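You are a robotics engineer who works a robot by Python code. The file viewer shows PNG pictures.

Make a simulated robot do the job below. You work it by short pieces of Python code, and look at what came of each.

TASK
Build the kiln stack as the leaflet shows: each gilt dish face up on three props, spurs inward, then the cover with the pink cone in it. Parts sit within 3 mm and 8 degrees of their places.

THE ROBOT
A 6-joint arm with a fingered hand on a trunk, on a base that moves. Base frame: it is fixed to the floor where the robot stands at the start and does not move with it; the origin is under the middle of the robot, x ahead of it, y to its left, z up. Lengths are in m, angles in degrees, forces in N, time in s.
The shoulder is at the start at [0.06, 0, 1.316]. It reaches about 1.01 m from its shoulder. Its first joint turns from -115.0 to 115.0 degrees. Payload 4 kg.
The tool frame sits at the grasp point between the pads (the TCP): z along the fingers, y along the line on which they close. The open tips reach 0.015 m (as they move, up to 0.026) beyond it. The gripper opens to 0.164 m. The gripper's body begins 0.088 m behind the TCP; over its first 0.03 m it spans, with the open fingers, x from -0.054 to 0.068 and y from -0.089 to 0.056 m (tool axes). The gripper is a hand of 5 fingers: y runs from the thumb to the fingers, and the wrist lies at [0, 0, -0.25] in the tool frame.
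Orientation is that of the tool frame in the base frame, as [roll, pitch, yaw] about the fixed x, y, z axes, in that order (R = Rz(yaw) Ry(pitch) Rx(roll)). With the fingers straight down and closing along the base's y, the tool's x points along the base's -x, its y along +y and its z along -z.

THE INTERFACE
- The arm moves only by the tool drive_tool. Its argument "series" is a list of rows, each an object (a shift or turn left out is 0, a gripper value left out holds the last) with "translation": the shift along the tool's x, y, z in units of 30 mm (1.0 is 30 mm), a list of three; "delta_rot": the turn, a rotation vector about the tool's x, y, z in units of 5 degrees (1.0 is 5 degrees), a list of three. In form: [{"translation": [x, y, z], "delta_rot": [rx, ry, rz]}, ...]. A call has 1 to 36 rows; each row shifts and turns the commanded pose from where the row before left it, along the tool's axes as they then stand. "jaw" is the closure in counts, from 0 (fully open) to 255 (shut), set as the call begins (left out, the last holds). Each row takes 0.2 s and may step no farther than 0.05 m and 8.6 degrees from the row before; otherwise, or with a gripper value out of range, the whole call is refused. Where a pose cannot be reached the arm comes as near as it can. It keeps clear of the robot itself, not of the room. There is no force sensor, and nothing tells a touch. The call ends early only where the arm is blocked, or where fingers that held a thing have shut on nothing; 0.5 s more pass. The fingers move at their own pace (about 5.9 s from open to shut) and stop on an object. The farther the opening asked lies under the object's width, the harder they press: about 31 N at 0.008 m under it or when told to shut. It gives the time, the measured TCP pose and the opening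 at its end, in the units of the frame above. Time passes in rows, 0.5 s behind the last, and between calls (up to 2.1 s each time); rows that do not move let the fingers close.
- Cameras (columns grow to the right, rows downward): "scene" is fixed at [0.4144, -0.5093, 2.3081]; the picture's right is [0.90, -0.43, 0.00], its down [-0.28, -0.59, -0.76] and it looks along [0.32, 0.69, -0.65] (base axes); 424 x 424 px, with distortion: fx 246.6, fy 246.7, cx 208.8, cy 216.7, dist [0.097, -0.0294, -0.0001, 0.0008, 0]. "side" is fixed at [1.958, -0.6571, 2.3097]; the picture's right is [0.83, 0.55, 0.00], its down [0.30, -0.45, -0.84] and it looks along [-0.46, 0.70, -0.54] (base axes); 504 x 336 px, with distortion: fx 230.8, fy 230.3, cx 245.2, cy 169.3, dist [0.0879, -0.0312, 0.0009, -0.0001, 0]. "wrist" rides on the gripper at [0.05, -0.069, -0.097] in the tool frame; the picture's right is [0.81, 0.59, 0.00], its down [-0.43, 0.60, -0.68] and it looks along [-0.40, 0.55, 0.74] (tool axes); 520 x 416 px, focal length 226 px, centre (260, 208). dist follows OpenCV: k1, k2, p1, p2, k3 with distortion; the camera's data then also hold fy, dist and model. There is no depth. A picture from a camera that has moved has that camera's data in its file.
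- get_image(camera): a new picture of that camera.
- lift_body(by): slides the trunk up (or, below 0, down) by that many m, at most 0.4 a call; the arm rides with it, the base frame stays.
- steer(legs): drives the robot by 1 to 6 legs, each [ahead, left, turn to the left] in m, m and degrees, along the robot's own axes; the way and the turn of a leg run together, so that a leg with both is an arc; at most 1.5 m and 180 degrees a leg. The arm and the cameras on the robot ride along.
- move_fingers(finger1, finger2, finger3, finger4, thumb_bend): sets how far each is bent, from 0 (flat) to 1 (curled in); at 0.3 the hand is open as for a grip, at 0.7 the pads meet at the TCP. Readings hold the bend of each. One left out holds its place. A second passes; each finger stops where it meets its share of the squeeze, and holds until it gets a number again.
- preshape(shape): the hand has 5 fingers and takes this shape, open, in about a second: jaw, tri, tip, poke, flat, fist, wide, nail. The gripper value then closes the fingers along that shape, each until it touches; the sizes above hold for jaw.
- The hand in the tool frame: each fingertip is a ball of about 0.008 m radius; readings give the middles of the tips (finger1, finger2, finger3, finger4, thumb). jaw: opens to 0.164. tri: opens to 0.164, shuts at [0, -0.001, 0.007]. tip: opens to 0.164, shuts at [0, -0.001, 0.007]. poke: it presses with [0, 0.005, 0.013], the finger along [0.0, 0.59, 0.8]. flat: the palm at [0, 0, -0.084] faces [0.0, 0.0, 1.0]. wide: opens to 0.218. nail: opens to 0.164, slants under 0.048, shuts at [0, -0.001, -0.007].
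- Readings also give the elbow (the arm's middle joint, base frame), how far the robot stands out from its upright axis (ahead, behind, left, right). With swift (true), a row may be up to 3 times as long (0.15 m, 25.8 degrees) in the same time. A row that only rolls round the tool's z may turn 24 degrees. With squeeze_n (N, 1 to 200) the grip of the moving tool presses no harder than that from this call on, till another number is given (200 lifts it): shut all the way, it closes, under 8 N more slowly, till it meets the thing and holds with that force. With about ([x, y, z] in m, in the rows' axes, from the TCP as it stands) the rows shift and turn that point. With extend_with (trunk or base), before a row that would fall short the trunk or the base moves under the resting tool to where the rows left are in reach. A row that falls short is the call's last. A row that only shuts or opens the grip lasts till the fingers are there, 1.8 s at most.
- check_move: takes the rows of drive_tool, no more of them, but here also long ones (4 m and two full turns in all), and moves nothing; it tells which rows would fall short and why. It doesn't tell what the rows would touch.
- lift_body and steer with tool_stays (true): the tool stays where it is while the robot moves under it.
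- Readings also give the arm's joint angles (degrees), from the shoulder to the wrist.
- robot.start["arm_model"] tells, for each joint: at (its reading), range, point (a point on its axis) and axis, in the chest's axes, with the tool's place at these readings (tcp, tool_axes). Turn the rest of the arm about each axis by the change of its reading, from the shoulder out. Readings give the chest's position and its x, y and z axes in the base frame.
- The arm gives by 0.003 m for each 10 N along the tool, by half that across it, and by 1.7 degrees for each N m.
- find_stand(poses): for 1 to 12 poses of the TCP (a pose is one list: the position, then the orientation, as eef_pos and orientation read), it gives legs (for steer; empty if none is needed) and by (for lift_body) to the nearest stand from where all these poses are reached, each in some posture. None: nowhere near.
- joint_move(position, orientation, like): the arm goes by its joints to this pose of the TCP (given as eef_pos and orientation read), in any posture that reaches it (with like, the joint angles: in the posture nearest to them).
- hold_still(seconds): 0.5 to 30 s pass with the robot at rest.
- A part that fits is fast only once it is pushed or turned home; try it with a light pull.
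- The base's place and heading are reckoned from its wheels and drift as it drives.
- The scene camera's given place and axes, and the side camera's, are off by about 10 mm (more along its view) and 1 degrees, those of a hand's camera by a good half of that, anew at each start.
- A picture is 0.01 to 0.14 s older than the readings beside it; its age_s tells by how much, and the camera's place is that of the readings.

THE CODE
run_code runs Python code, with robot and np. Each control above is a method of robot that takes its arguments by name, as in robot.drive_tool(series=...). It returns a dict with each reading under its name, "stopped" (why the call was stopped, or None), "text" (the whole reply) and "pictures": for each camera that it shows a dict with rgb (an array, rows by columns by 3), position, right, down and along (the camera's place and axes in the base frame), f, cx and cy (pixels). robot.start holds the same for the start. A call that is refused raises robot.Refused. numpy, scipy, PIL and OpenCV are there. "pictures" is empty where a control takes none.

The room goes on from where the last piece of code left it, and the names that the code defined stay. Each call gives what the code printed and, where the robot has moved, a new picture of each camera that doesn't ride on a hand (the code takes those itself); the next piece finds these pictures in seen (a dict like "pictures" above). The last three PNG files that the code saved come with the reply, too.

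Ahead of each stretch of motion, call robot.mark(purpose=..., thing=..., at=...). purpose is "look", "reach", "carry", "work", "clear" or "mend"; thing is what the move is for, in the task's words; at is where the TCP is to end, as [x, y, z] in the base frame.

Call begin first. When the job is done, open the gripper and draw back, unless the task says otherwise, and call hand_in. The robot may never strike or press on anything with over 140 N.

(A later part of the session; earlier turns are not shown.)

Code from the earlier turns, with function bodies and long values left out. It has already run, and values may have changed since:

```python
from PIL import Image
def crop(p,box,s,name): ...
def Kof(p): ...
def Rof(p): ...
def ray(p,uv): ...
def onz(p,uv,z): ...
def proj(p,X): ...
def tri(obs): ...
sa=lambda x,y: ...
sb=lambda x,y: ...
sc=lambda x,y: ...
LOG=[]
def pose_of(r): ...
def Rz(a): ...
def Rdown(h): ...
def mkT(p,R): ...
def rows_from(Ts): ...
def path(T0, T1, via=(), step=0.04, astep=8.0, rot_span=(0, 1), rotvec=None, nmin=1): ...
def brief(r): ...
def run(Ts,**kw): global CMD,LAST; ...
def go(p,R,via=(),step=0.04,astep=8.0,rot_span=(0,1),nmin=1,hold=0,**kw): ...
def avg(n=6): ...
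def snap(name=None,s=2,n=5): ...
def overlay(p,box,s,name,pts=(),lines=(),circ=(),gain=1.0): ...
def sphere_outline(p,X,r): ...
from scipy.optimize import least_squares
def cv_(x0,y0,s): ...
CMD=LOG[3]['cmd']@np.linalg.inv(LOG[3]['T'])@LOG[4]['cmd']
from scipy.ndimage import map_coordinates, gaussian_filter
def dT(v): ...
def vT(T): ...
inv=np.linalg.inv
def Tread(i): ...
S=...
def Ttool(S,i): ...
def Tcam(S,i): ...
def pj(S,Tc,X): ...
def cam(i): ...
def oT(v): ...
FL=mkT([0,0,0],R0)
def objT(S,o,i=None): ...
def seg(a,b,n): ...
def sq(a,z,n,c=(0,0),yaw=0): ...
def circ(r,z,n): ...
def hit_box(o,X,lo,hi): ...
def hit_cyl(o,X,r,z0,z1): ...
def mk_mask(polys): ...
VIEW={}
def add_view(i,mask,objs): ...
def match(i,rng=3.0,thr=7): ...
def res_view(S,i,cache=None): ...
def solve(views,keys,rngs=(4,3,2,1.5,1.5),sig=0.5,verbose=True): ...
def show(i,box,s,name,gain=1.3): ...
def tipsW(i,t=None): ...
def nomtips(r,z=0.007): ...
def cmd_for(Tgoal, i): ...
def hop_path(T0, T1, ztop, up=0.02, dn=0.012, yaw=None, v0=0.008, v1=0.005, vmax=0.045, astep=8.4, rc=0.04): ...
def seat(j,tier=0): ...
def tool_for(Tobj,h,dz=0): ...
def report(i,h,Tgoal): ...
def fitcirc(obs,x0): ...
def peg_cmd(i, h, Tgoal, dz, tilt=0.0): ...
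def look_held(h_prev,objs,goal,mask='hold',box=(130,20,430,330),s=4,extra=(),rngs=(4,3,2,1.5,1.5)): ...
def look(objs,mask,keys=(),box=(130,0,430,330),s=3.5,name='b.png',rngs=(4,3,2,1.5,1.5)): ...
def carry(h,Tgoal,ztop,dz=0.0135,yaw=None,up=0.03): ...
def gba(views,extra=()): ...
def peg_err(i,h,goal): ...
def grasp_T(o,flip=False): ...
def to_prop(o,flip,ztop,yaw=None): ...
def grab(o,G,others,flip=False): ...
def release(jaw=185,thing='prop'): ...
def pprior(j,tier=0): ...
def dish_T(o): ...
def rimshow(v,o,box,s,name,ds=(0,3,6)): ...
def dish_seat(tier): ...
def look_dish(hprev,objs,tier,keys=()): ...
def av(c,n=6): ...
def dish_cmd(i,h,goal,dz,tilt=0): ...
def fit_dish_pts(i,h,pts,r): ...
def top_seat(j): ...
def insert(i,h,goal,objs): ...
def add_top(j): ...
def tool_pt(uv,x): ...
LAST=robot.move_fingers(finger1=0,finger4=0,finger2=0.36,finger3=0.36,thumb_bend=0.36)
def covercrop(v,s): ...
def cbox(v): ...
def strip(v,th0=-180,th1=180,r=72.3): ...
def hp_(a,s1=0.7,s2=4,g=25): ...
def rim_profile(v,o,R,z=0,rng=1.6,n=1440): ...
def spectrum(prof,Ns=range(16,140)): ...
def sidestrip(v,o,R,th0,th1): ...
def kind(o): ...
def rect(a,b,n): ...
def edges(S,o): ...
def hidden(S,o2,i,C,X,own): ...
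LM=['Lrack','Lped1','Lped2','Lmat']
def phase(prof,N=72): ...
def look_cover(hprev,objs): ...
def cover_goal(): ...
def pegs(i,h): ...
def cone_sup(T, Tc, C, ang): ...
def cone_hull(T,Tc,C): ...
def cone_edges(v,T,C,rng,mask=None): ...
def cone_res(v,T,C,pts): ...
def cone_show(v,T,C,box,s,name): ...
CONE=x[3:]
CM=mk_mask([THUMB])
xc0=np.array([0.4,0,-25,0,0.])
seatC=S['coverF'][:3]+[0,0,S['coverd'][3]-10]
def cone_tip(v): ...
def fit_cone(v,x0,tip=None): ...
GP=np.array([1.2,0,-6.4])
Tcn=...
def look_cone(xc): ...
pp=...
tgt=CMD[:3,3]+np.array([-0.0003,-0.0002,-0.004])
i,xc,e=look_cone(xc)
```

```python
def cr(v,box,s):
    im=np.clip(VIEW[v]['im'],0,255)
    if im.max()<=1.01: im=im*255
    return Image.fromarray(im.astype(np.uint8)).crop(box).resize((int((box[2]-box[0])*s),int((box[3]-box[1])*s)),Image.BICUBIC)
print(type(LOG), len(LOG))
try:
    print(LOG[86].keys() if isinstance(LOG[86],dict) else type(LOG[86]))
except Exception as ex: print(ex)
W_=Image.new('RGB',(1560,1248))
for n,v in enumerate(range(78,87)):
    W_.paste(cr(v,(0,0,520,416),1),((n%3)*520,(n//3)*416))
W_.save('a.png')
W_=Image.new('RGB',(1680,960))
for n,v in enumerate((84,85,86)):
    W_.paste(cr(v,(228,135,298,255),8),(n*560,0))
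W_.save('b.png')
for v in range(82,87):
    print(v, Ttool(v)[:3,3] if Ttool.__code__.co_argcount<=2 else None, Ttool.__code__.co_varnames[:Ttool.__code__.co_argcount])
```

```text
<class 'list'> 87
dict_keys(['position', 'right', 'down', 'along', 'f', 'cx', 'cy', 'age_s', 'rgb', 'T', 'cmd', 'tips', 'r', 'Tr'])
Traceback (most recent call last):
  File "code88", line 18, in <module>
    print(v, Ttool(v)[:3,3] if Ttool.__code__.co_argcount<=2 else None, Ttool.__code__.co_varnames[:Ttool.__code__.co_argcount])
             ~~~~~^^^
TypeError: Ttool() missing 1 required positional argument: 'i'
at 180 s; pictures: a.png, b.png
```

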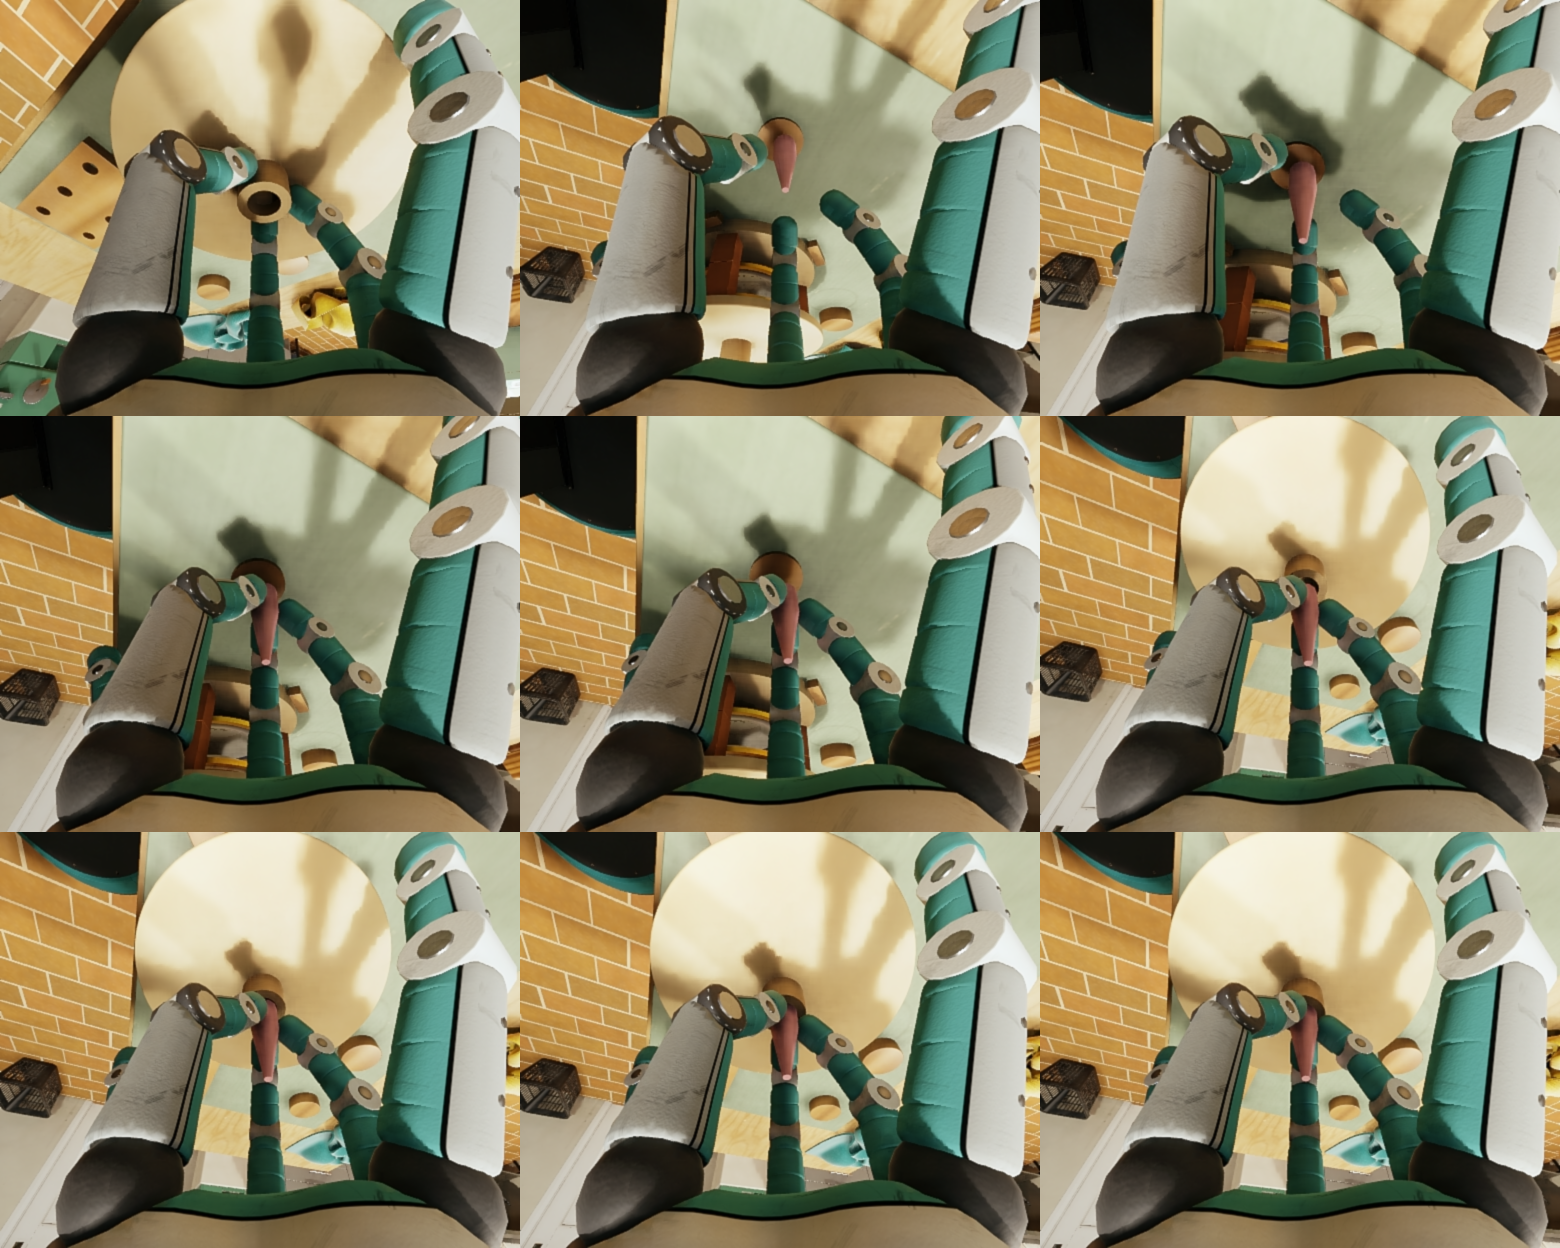

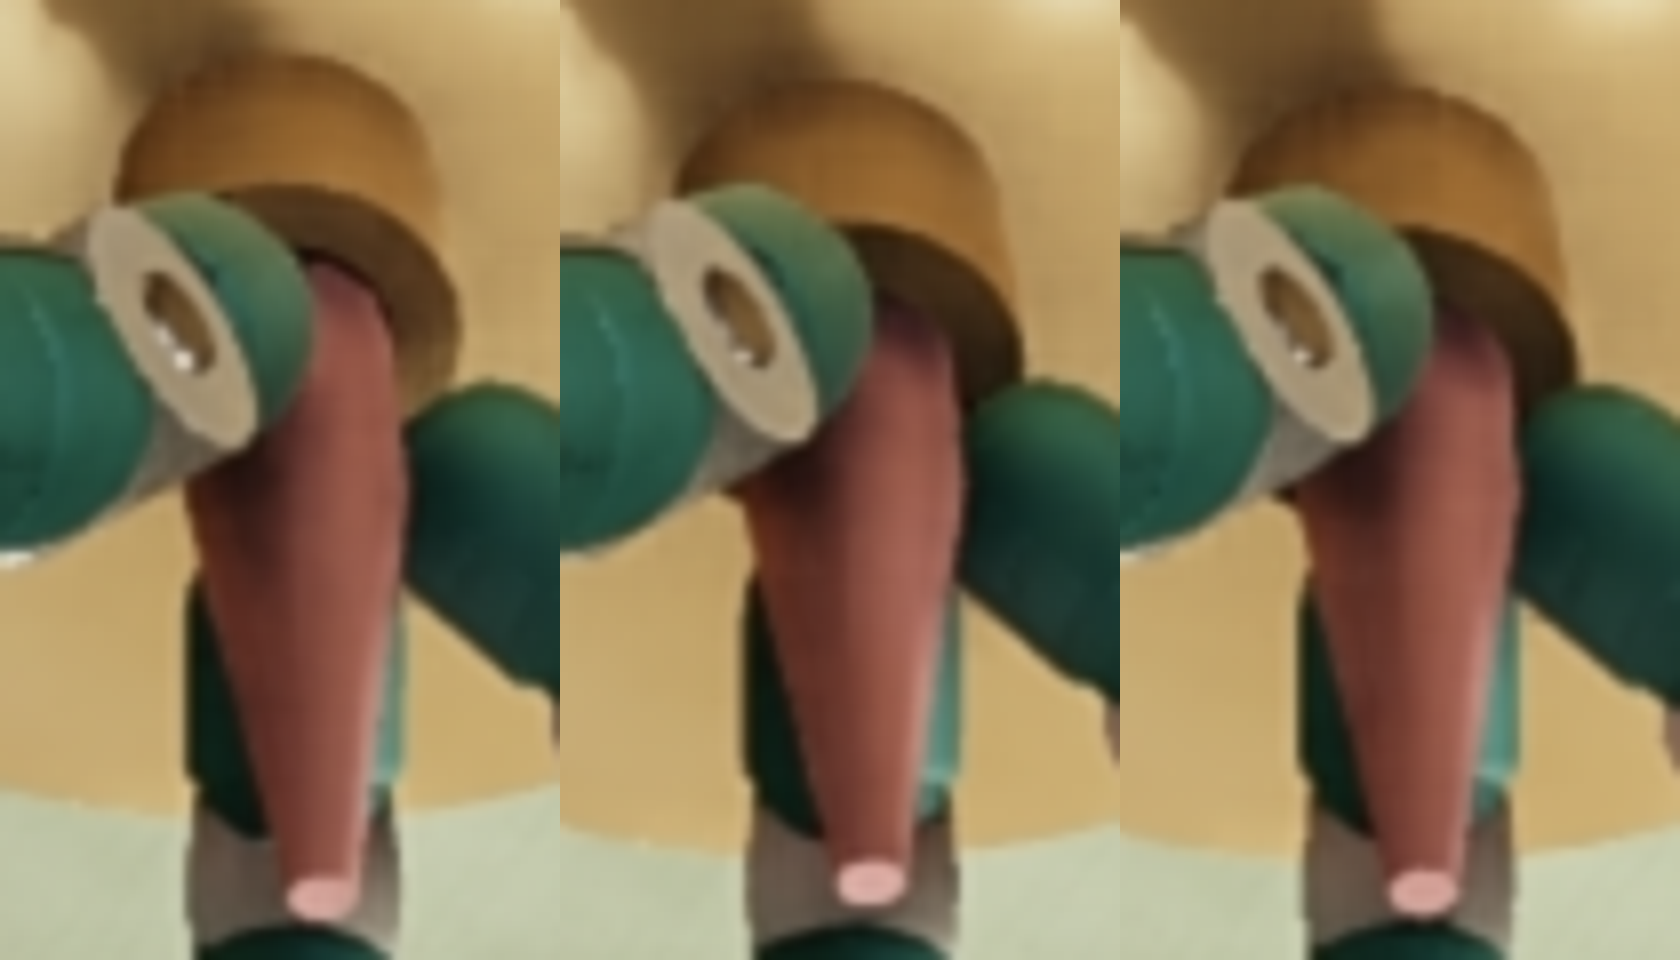

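```python
for v in range(80,87):
    L_=LOG[v]
    print(v, 'read',L_['T'][:3,3], 'cmd',L_['cmd'][:3,3],'fit',Ttool(S,v)[:3,3]); print('   tips',np.round(np.array(L_['tips'])[[1,2,4]]*1000,1).tolist(), L_['r'].get('opening'), L_['r'].get('chest position'))
W_=Image.new('RGB',(1680,840))
W_.paste(cr(78,(230,155,300,225),12),(0,0))
im=np.array(cr(78,(230,155,300,225),12)).astype(float)/255
W_.paste(Image.fromarray((np.clip(im*3,0,1)**0.6*255).astype(np.uint8)),(840,0))
W_.save('a.png')
W_=Image.new('RGB',(1680,960))
for n,(v,b_) in enumerate(((79,(228,95,298,215)),(80,(228,130,298,250)),(82,(228,130,298,250)))):
    W_.paste(cr(v,b_,8),(n*560,0))
W_.save('b.png')
```

```text
80 read [0.6143 0.3383 0.9045] cmd [0.6165 0.3373 0.903 ] fit [0.6143 0.3375 0.9047]
   tips [[18.2, 24.9, 7.5], [-17.4, 25.1, 6.7], [-0.4, -31.5, 5.8]] 0.0464 [0.2087, 0.0256, 1.3155]
81 read [0.6138 0.3377 0.9041] cmd [0.6161 0.3364 0.9024] fit [0.6142 0.3372 0.9036]
   tips [[8.5, 11.7, 6.2], [-9.6, 13.8, 7.4], [-0.7, -13.3, 7.4]] 0.011 [0.2086, 0.0256, 1.3155]
82 read [0.6156 0.3389 0.9122] cmd [0.6161 0.3364 0.9104] fit [0.6155 0.3374 0.9116]
   tips [[8.7, 11.5, 7.5], [-7.9, 12.7, 6.7], [-0.7, -13.3, 7.4]] 0.0107 [0.2086, 0.0255, 1.3155]
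83 read [0.6994 0.1796 1.0162] cmd [0.7015 0.18   1.0143] fit [0.6992 0.1793 1.0172]
   tips [[8.5, 11.9, 7.4], [-9.9, 13.1, 6.2], [0.6, -12.9, 5.6]] 0.012 [0.2088, 0.0247, 1.3149]
84 read [0.6994 0.1815 1.0114] cmd [0.7025 0.1806 1.0091] fit [0.7002 0.1806 1.0116]
   tips [[8.5, 11.9, 7.4], [-9.9, 13.1, 6.2], [0.6, -12.9, 5.6]] 0.012 [0.2087, 0.0247, 1.3149]
85 read [0.7013 0.1796 1.005 ] cmd [0.7025 0.1802 1.0036] fit [0.7008 0.1801 1.0052]
   tips [[8.5, 11.9, 7.4], [-9.9, 13.1, 6.2], [0.1, -12.9, 7.4]] 0.0106 [0.2085, 0.0247, 1.3149]
86 read [0.7014 0.1806 1.0052] cmd [0.7022 0.18   0.9996] fit [0.7012 0.1806 1.0044]
   tips [[7.6, 11.5, 6.9], [-9.9, 13.1, 6.2], [0.1, -12.9, 7.4]] 0.0111 [0.2092, 0.0252, 1.3167]
at 180 s; pictures: a.png, b.png
```

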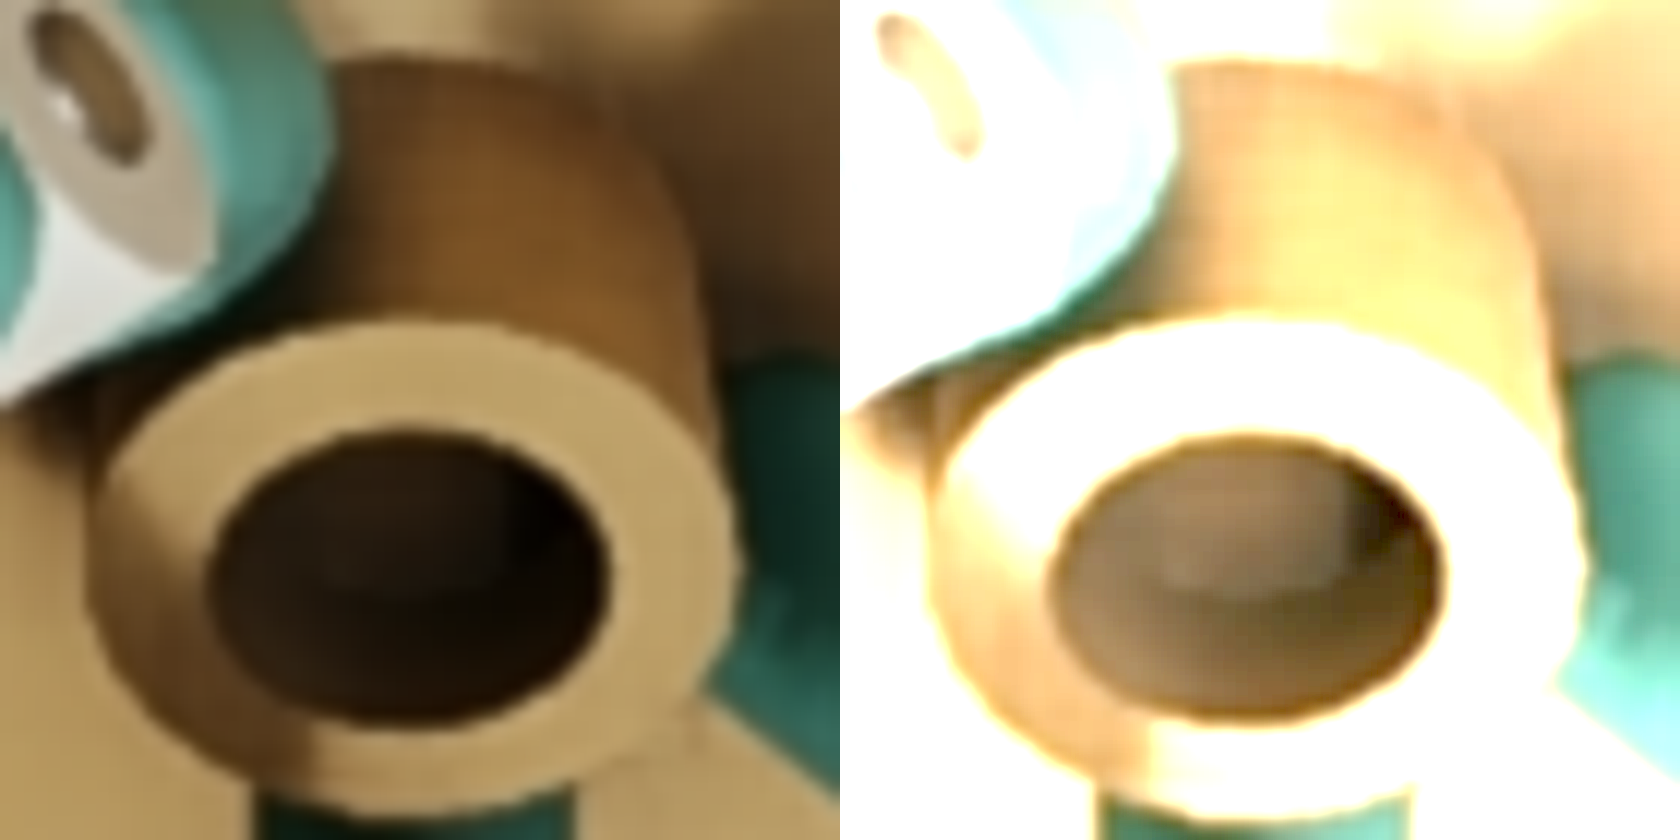

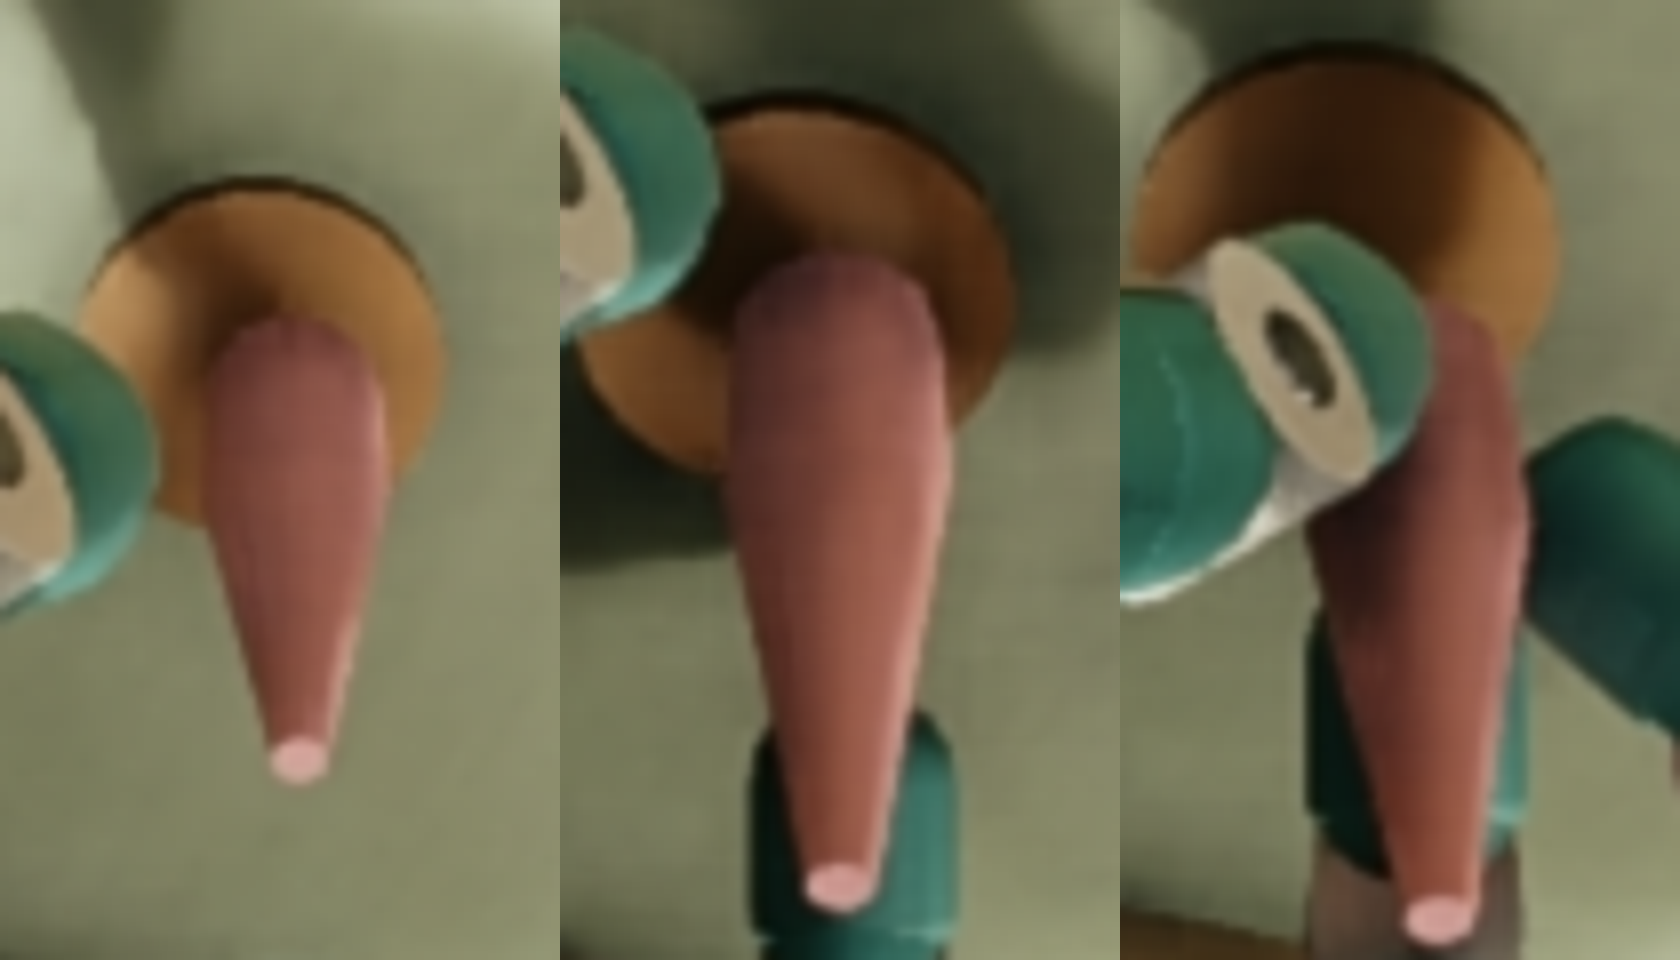

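```python
robot.mark(purpose='clear',thing='pink cone',at=[0.62,0.10,1.18])
go(CMD[:3,3]+np.array([0,0,0.003]),CMD[:3,:3],step=0.0016,jaw=0,hold=4)
print(LAST['opening'],LAST['fingertips'])
i=look(['coverF']+LM,'pre',box=(0,0,520,416),s=2.5)
cone_show(i,oT(seatC),CONE,(228,135,298,265),9,'a.png')
```

```text
{'stopped': None, 'time': 181.5, 'eef_pos': [0.7002, 0.181, 1.0067], 'orientation': [179.9, -0.1, 79.9], 'opening': 0.0693, 'bend': [0.0, 0.54, 0.52, 0.0, 0.53], 'joint angles': [3.1, 33.0, 0.0, 117.9, 0.0, 28.9, 27.3], 'chest position': [0.2097, 0.0254, 1.3166]}
  meas-cmd mm [-1.9878  0.9992  4.1496] deg [ 0.081  -0.1159 -0.1001]
0.0693 [[0.1123, -0.0365, -0.0097], [0.025, 0.0337, 0.0062], [-0.0261, 0.0366, 0.0065], [-0.1116, -0.036, -0.0096], [-0.0003, -0.043, 0.0069]]
snap 87
c87 [-1.29  0.56  1.1  -0.04 -0.09 -0.09] +- [0.07 0.07 0.09 0.03 0.04 0.03]
{87: (263, 0.17)}
at 182 s; pictures: scene, side, b.png, a.png
```

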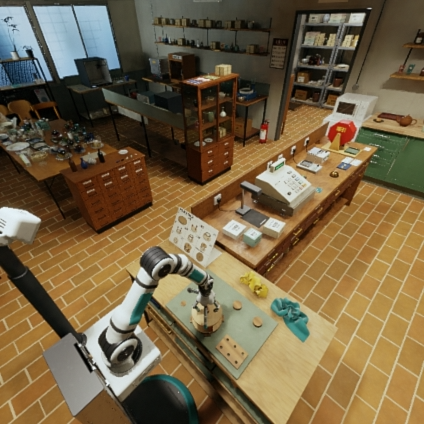

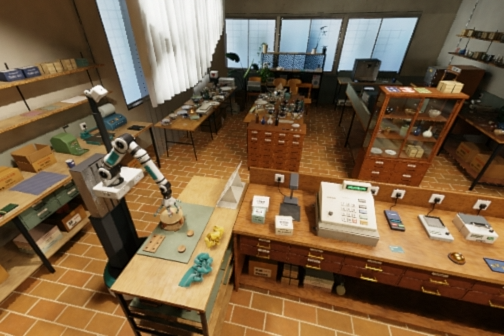

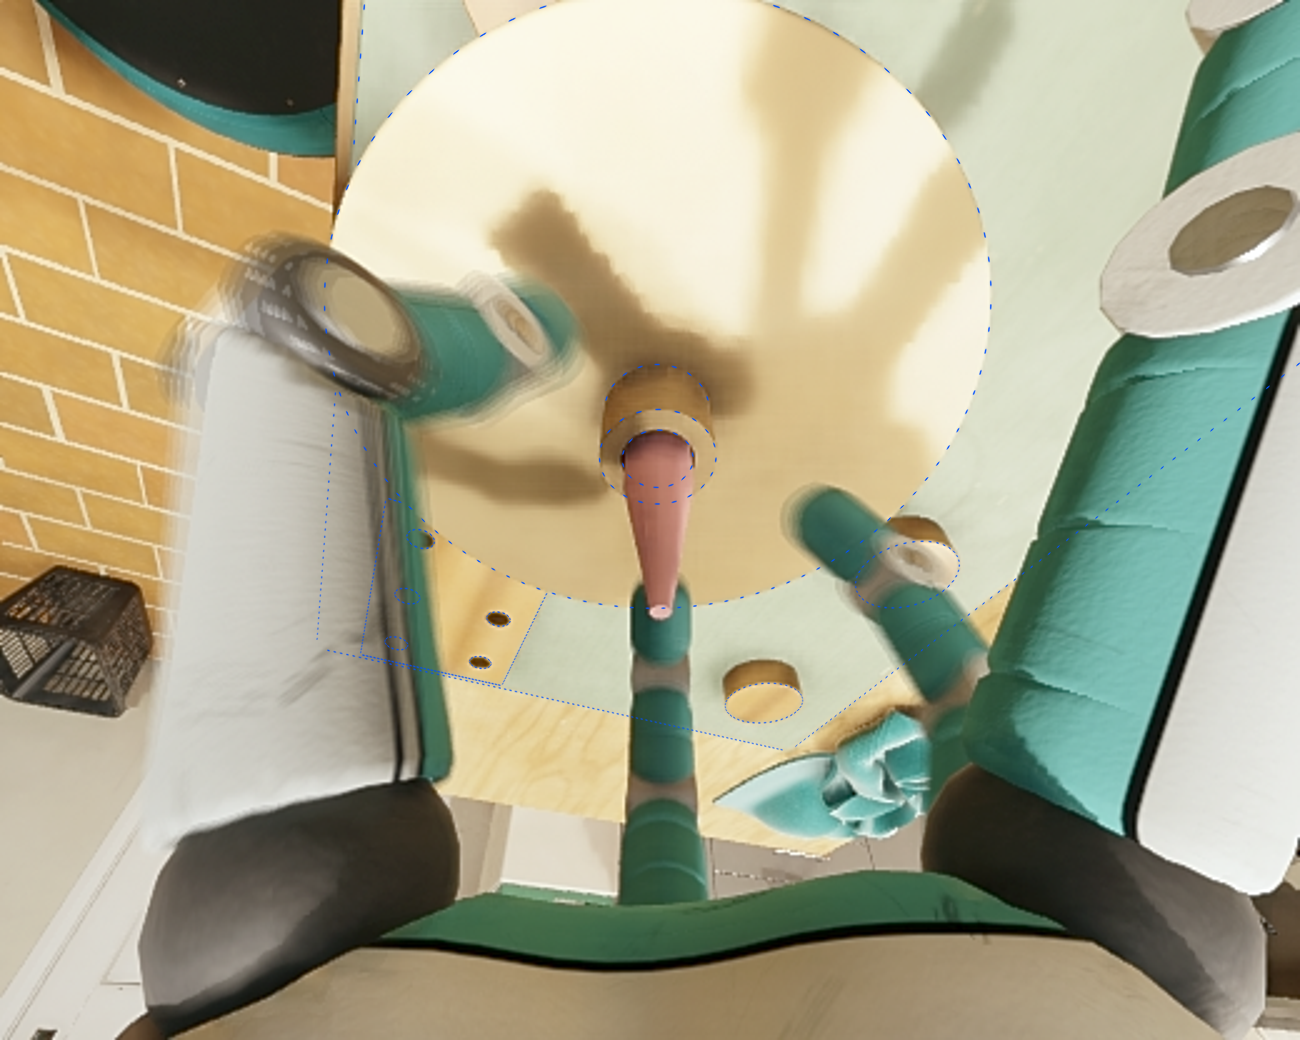

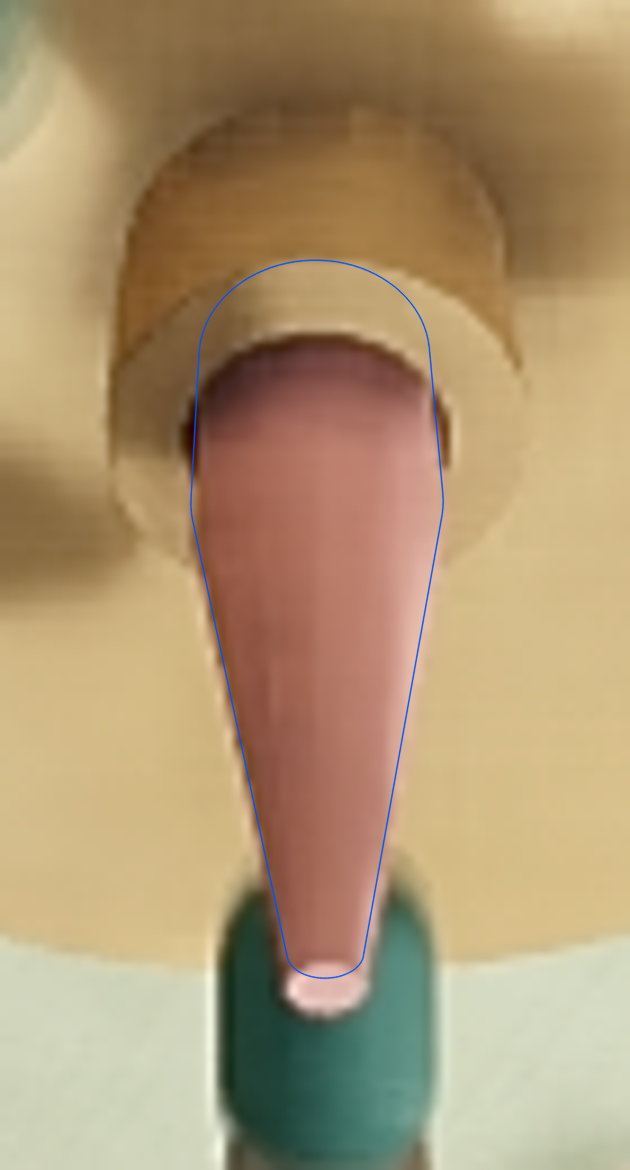

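```python
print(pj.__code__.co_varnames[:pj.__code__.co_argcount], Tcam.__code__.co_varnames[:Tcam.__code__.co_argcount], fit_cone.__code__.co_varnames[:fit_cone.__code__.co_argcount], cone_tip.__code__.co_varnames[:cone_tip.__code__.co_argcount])
print(Tcam(S,87))
def PJ(v,Xmm):
    Tc=Tcam(S,v); Xc_=(np.atleast_2d(Xmm)/1000-Tc[:3,3])@Tc[:3,:3]
    return np.c_[Xc_[:,0]/Xc_[:,2],Xc_[:,1]/Xc_[:,2]]*S['f'][0]+[260,208]
try: print(pj(S,87,np.array([[0.7002,0.1781,0.986]])), PJ(87,[700.2,178.1,986]))
except Exception as ex: print(ex)
def ring(c_,r_,z_,n=120):
    t_=np.linspace(0,2*np.pi,n); return np.c_[c_[0]+r_*np.cos(t_),c_[1]+r_*np.sin(t_),np.full(n,z_)]
# vertical intensity profiles through pad and socket
np.set_printoptions(linewidth=200)
for v,col,r0,r1 in ((79,260,112,126),(80,260,136,150),(81,258,138,152),(82,256,130,144)):
    print(v,r0,np.round(VIEW[v]['im'][r0:r1,col-2:col+3].mean(1)).astype(int).T)
for v in range(72,79):
    print(v,np.round(VIEW[v]['im'][186:222,260:268].mean((1,2))).astype(int))
```

```text
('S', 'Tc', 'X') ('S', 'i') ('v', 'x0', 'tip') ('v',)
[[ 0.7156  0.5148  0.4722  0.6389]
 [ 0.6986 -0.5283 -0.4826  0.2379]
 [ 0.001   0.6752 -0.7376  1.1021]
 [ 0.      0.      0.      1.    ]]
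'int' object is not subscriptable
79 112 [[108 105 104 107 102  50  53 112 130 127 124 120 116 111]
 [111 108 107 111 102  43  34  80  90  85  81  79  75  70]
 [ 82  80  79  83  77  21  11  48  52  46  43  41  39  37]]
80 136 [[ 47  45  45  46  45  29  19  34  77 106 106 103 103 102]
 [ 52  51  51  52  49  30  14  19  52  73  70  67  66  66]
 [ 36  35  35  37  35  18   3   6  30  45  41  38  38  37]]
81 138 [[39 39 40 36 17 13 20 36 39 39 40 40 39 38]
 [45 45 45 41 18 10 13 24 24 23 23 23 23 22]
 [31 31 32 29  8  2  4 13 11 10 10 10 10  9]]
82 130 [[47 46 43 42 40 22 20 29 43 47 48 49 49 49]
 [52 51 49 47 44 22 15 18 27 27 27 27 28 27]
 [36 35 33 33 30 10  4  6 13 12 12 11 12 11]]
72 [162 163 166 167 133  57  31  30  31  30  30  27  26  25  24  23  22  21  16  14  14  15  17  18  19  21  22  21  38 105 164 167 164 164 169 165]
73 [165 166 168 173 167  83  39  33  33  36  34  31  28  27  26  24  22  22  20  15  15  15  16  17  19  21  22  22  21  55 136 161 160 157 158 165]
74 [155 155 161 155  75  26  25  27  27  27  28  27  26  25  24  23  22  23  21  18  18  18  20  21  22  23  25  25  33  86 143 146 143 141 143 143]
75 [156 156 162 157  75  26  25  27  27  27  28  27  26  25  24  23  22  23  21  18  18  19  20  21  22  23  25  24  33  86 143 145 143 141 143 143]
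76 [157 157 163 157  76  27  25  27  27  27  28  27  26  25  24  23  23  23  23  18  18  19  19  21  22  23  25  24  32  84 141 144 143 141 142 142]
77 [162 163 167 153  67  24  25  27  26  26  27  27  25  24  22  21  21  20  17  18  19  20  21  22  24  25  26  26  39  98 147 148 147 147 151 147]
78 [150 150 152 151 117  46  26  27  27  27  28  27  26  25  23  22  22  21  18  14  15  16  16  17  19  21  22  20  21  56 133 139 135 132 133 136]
at 182 s; pictures: none, as the robot has not moved
```

```python
print(pj(S,Tcam(S,87),np.array([[0.7002,0.1781,0.986]])), PJ(87,[700.2,178.1,986]))
off=(np.array(pj(S,Tcam(S,87),np.array([[0.7002,0.1781,0.986]]))).ravel()[:2]-PJ(87,[700.2,178.1,986])[0])
def RAY(v,u,w):
    Tc=Tcam(S,v); d=np.array([(u-260-off[0])/S['f'][0],(w-208-off[1])/S['f'][0],1]); return Tc[:3,3]*1000,Tc[:3,:3]@d
def ONZ(v,u,w,z):
    o,d=RAY(v,u,w); return o+d*(z-o[2])/d[2]
def height_at(v,u,w,Pxy):
    o,d=RAY(v,u,w); s=np.dot(Pxy[:2]-o[:2],d[:2])/np.dot(d[:2],d[:2]); return (o+s*d)[2]
# socket (view 78): far rim edge ~215.2, floor edge ~204.0
ztop=963.5+22.49
Pf=ONZ(78,263.5,215.2,ztop); Pn=ONZ(78,263.5,190.4,ztop)
print('rim',Pf,Pn,np.linalg.norm(Pf-Pn),'depth',ztop-height_at(78,263.5,204.0,Pf))
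# pad
for v,u,wb,wt in ((79,260,116.45,118.75),(80,260,140.9,143.9),(81,258,141.6,144.3),(82,256,134.6,137.3)):
    Pb=ONZ(v,u,wb,871.92); print(v,Pb,'pad top',height_at(v,u,wt,Pb), 'dist to cone axis',np.linalg.norm(Pb[:2]-S['cone0'][:2]))
for v in (79,80,87): print(v,cone_tip(v))
```

```text
[[262.5494 183.4452]] [[263.0494 183.9452]]
rim [709.2268 175.9665 985.99  ] [691.5642 180.1245 985.99  ] 18.145459777078095 depth 9.768942360841038
79 [596.0726 348.4492 871.92  ] pad top 876.29830523094 dist to cone axis 19.958315677543244
80 [597.7105 349.6603 871.92  ] pad top 875.8657281243165 dist to cone axis 19.448610443441012
81 [596.6607 348.5556 871.92  ] pad top 875.4314798919152 dist to cone axis 19.551223100058365
82 [596.4557 348.498  871.92  ] pad top 875.7562973891181 dist to cone axis 19.67963693195717
79 [280.0733 253.22  ]
80 [262.8378 240.0007]
87 [263.7831 244.1077]
at 182 s; pictures: none, as the robot has not moved
```

```python
def tipc(v,u0,w0,r=6):
    im=VIEW[v]['im'].astype(float); u0=int(round(u0)); w0=int(round(w0))
    sub=im[w0-r:w0+r+1,u0-r:u0+r+1]; b=sub[...,2]+sub[...,0]-sub[...,1]*0.8
    m=np.clip((b-(b.max()-45))/20,0,1); yy,xx=np.mgrid[-r:r+1,-r:r+1]
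    return np.array([u0+(m*xx).sum()/m.sum(), w0+(m*yy).sum()/m.sum()])
t79,t80,t87=tipc(79,265,189.5),tipc(80,262.5,240),tipc(87,263.8,244)
print(t79,t80,t87)
# pad centre from its outline (warm vs green), at the pad's top height
def pad_pts(v,zt):
    im=VIEW[v]['im'].astype(float); g=(im[...,0]-im[...,1])/(im[...,0]+im[...,1]+8)
    out=[]
    c_=S['cone0'][:2]; o,_=RAY(v,260,208); a0=np.arctan2(*(o[:2]-c_)[::-1])
    for da in np.radians(np.r_[-115:-60:5,65:120:5]):
        rr=np.linspace(15,24,46); X=np.c_[c_[0]+rr*np.cos(a0+da),c_[1]+rr*np.sin(a0+da),np.full(46,zt)]
        uv=PJ(v,X)+off; pr=map_coordinates(g,[uv[:,1],uv[:,0]],order=1)
        hi,lo=pr[:8].mean(),pr[-8:].mean()
        if hi<0.12 or abs(lo)>0.06: continue
        k=np.where(pr>(hi+lo)/2)[0].max(); out.append(X[k,:2])
    return np.array(out)
for v,t_ in ((79,t79),(80,t80)):
    Pp=pad_pts(v,875.5); Pn=ONZ(v,260,{79:118.6,80:143.7}[v],875.5)[:2]
    Pp=np.vstack([Pp]+[Pn]*5)
    r_=least_squares(lambda x:np.linalg.norm(Pp-x[:2],axis=1)-x[2],[612,336,19.5],loss='soft_l1',f_scale=0.3)
    print(v,len(Pp),'pad',r_.x,'tip z over pad centre',height_at(v,*t_,r_.x[:2]),'over model axis',height_at(v,*t_,S['cone0'][:2]))
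print('tip z now if on axis',height_at(87,*t87,seatC[:2]))
```

```text
[265.1468 189.2726] [262.8759 239.9271] [263.7447 244.1559]
79 7 pad [604.3691 336.5254  14.3298] tip z over pad centre 940.9528223519914 over model axis 933.8546838650191
80 8 pad [781.8689 352.6513 184.1514] tip z over pad centre 844.1169454691546 over model axis 934.0644430058568
tip z now if on axis 1034.4272085287766
at 182 s; pictures: none, as the robot has not moved
```

```python
end=np.array([0.60,0.30,1.14])
robot.mark(purpose='clear',thing='pink cone',at=[float(x) for x in end])
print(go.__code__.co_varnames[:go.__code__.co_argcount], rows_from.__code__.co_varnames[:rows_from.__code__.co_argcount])
p0_=CMD[:3,3].copy(); R_=CMD[:3,:3].copy()
# smooth Bezier: straight up first, then back
B_=np.array([p0_,p0_+[0,0,0.10],p0_+[0,0,0.135],end])
tt=np.linspace(0,1,400)[:,None]
C_=(1-tt)**3*B_[0]+3*(1-tt)**2*tt*B_[1]+3*(1-tt)*tt**2*B_[2]+tt**3*B_[3]
sl=np.r_[0,np.cumsum(np.linalg.norm(np.diff(C_,axis=0),axis=1))]
n_=10; uu=np.linspace(0,1,n_+1)[1:]; ss=(3*uu**2-2*uu**3)*sl[-1]
Ts=[]
for s_ in ss:
    T_=np.eye(4); T_[:3,:3]=R_; T_[:3,3]=[np.interp(s_,sl,C_[:,k]) for k in range(3)]; Ts.append(T_)
print(np.array([T_[:3,3] for T_ in Ts]))
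run(Ts,jaw=0)
i=look(['coverF']+LM,'tri',box=(0,0,520,416),s=2.5)
cone_show(i,oT(seatC+np.array([0,0,2.2])),CONE,(180,150,340,330),6,'a.png')
```

```text
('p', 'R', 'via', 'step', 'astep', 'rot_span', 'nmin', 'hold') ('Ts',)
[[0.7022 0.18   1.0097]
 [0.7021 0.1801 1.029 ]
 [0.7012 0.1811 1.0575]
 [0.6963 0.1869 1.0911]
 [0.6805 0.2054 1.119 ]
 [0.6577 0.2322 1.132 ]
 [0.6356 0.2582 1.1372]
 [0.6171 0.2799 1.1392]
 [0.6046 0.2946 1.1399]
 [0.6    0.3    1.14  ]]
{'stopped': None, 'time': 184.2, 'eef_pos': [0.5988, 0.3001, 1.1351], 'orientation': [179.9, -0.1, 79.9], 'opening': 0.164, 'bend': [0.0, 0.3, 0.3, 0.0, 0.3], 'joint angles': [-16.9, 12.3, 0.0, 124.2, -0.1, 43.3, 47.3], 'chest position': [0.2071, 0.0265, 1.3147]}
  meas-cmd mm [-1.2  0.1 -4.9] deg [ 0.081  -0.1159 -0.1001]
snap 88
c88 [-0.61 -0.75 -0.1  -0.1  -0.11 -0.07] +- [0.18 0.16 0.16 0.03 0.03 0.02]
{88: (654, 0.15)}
at 184 s; pictures: scene, side, b.png, a.png
```

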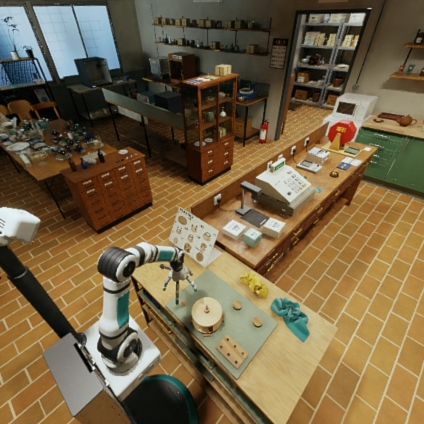

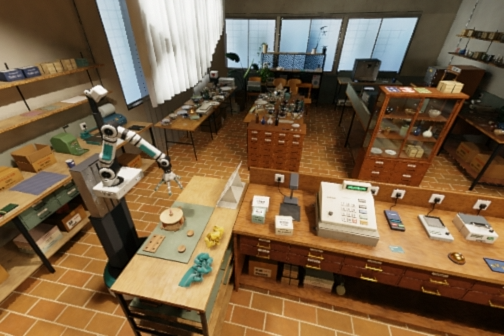

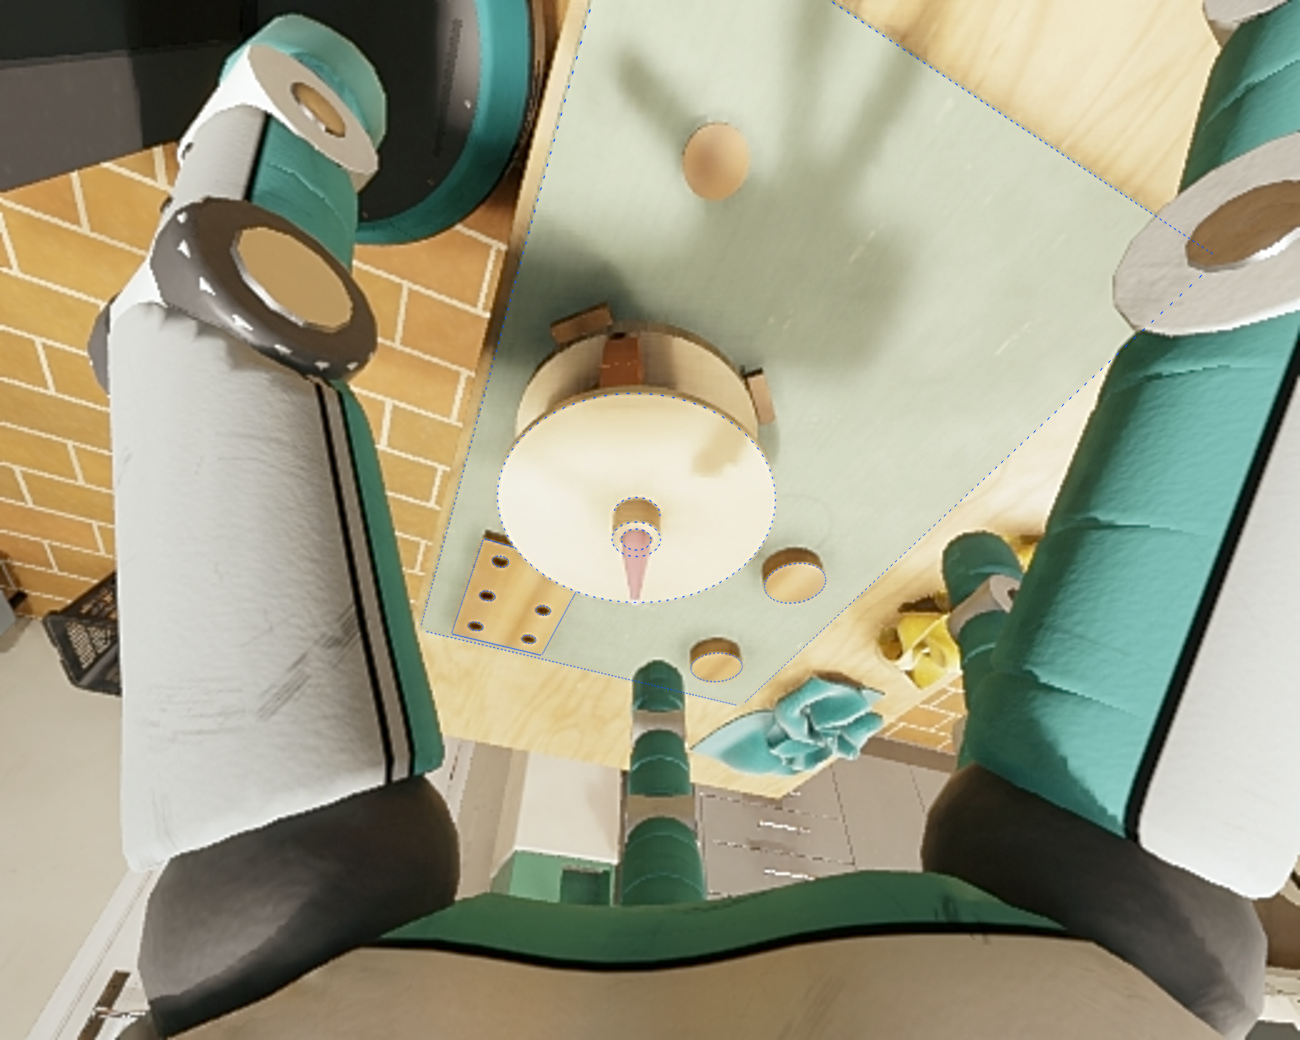

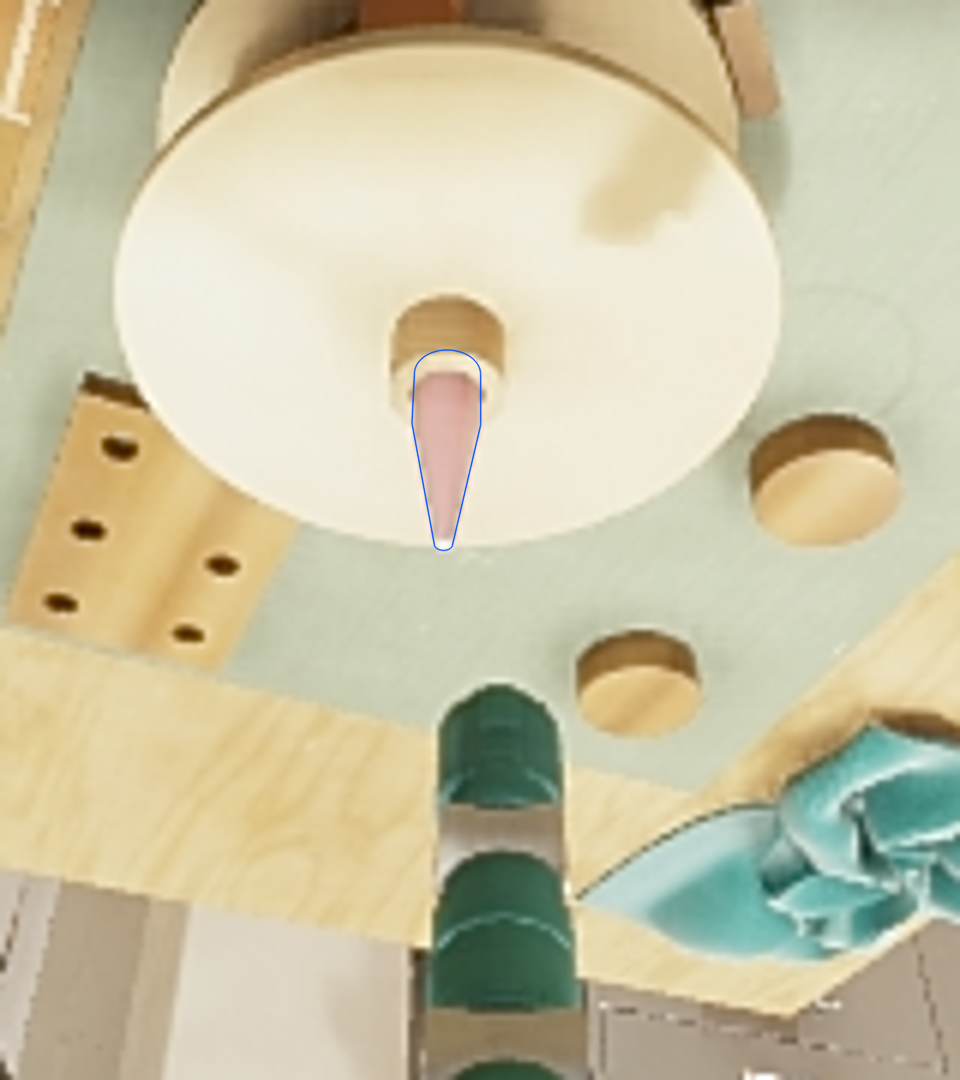

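```python
print(S['coverF'],S['base'])
def avN(cn,n=8): return np.mean([robot.get_image(camera=cn)['pictures'][cn]['rgb'].astype(float) for _ in range(n)],0).astype(np.uint8)
W_=Image.new('RGB',(1600,800))
W_.paste(Image.fromarray(avN('scene')).crop((140,200,320,380)).resize((800,800),Image.BICUBIC),(0,0))
W_.paste(Image.fromarray(avN('side')).crop((130,160,250,280)).resize((800,800),Image.BICUBIC),(800,0))
W_.save('a.png')
cr(79,(170,195,330,375),6).save('b.png')
```

```text
[700.2421 178.0914 963.5021 -99.5653   0.       0.    ] [699.6311 177.8917 888.4731  20.4395]
at 184 s; pictures: a.png, b.png
```

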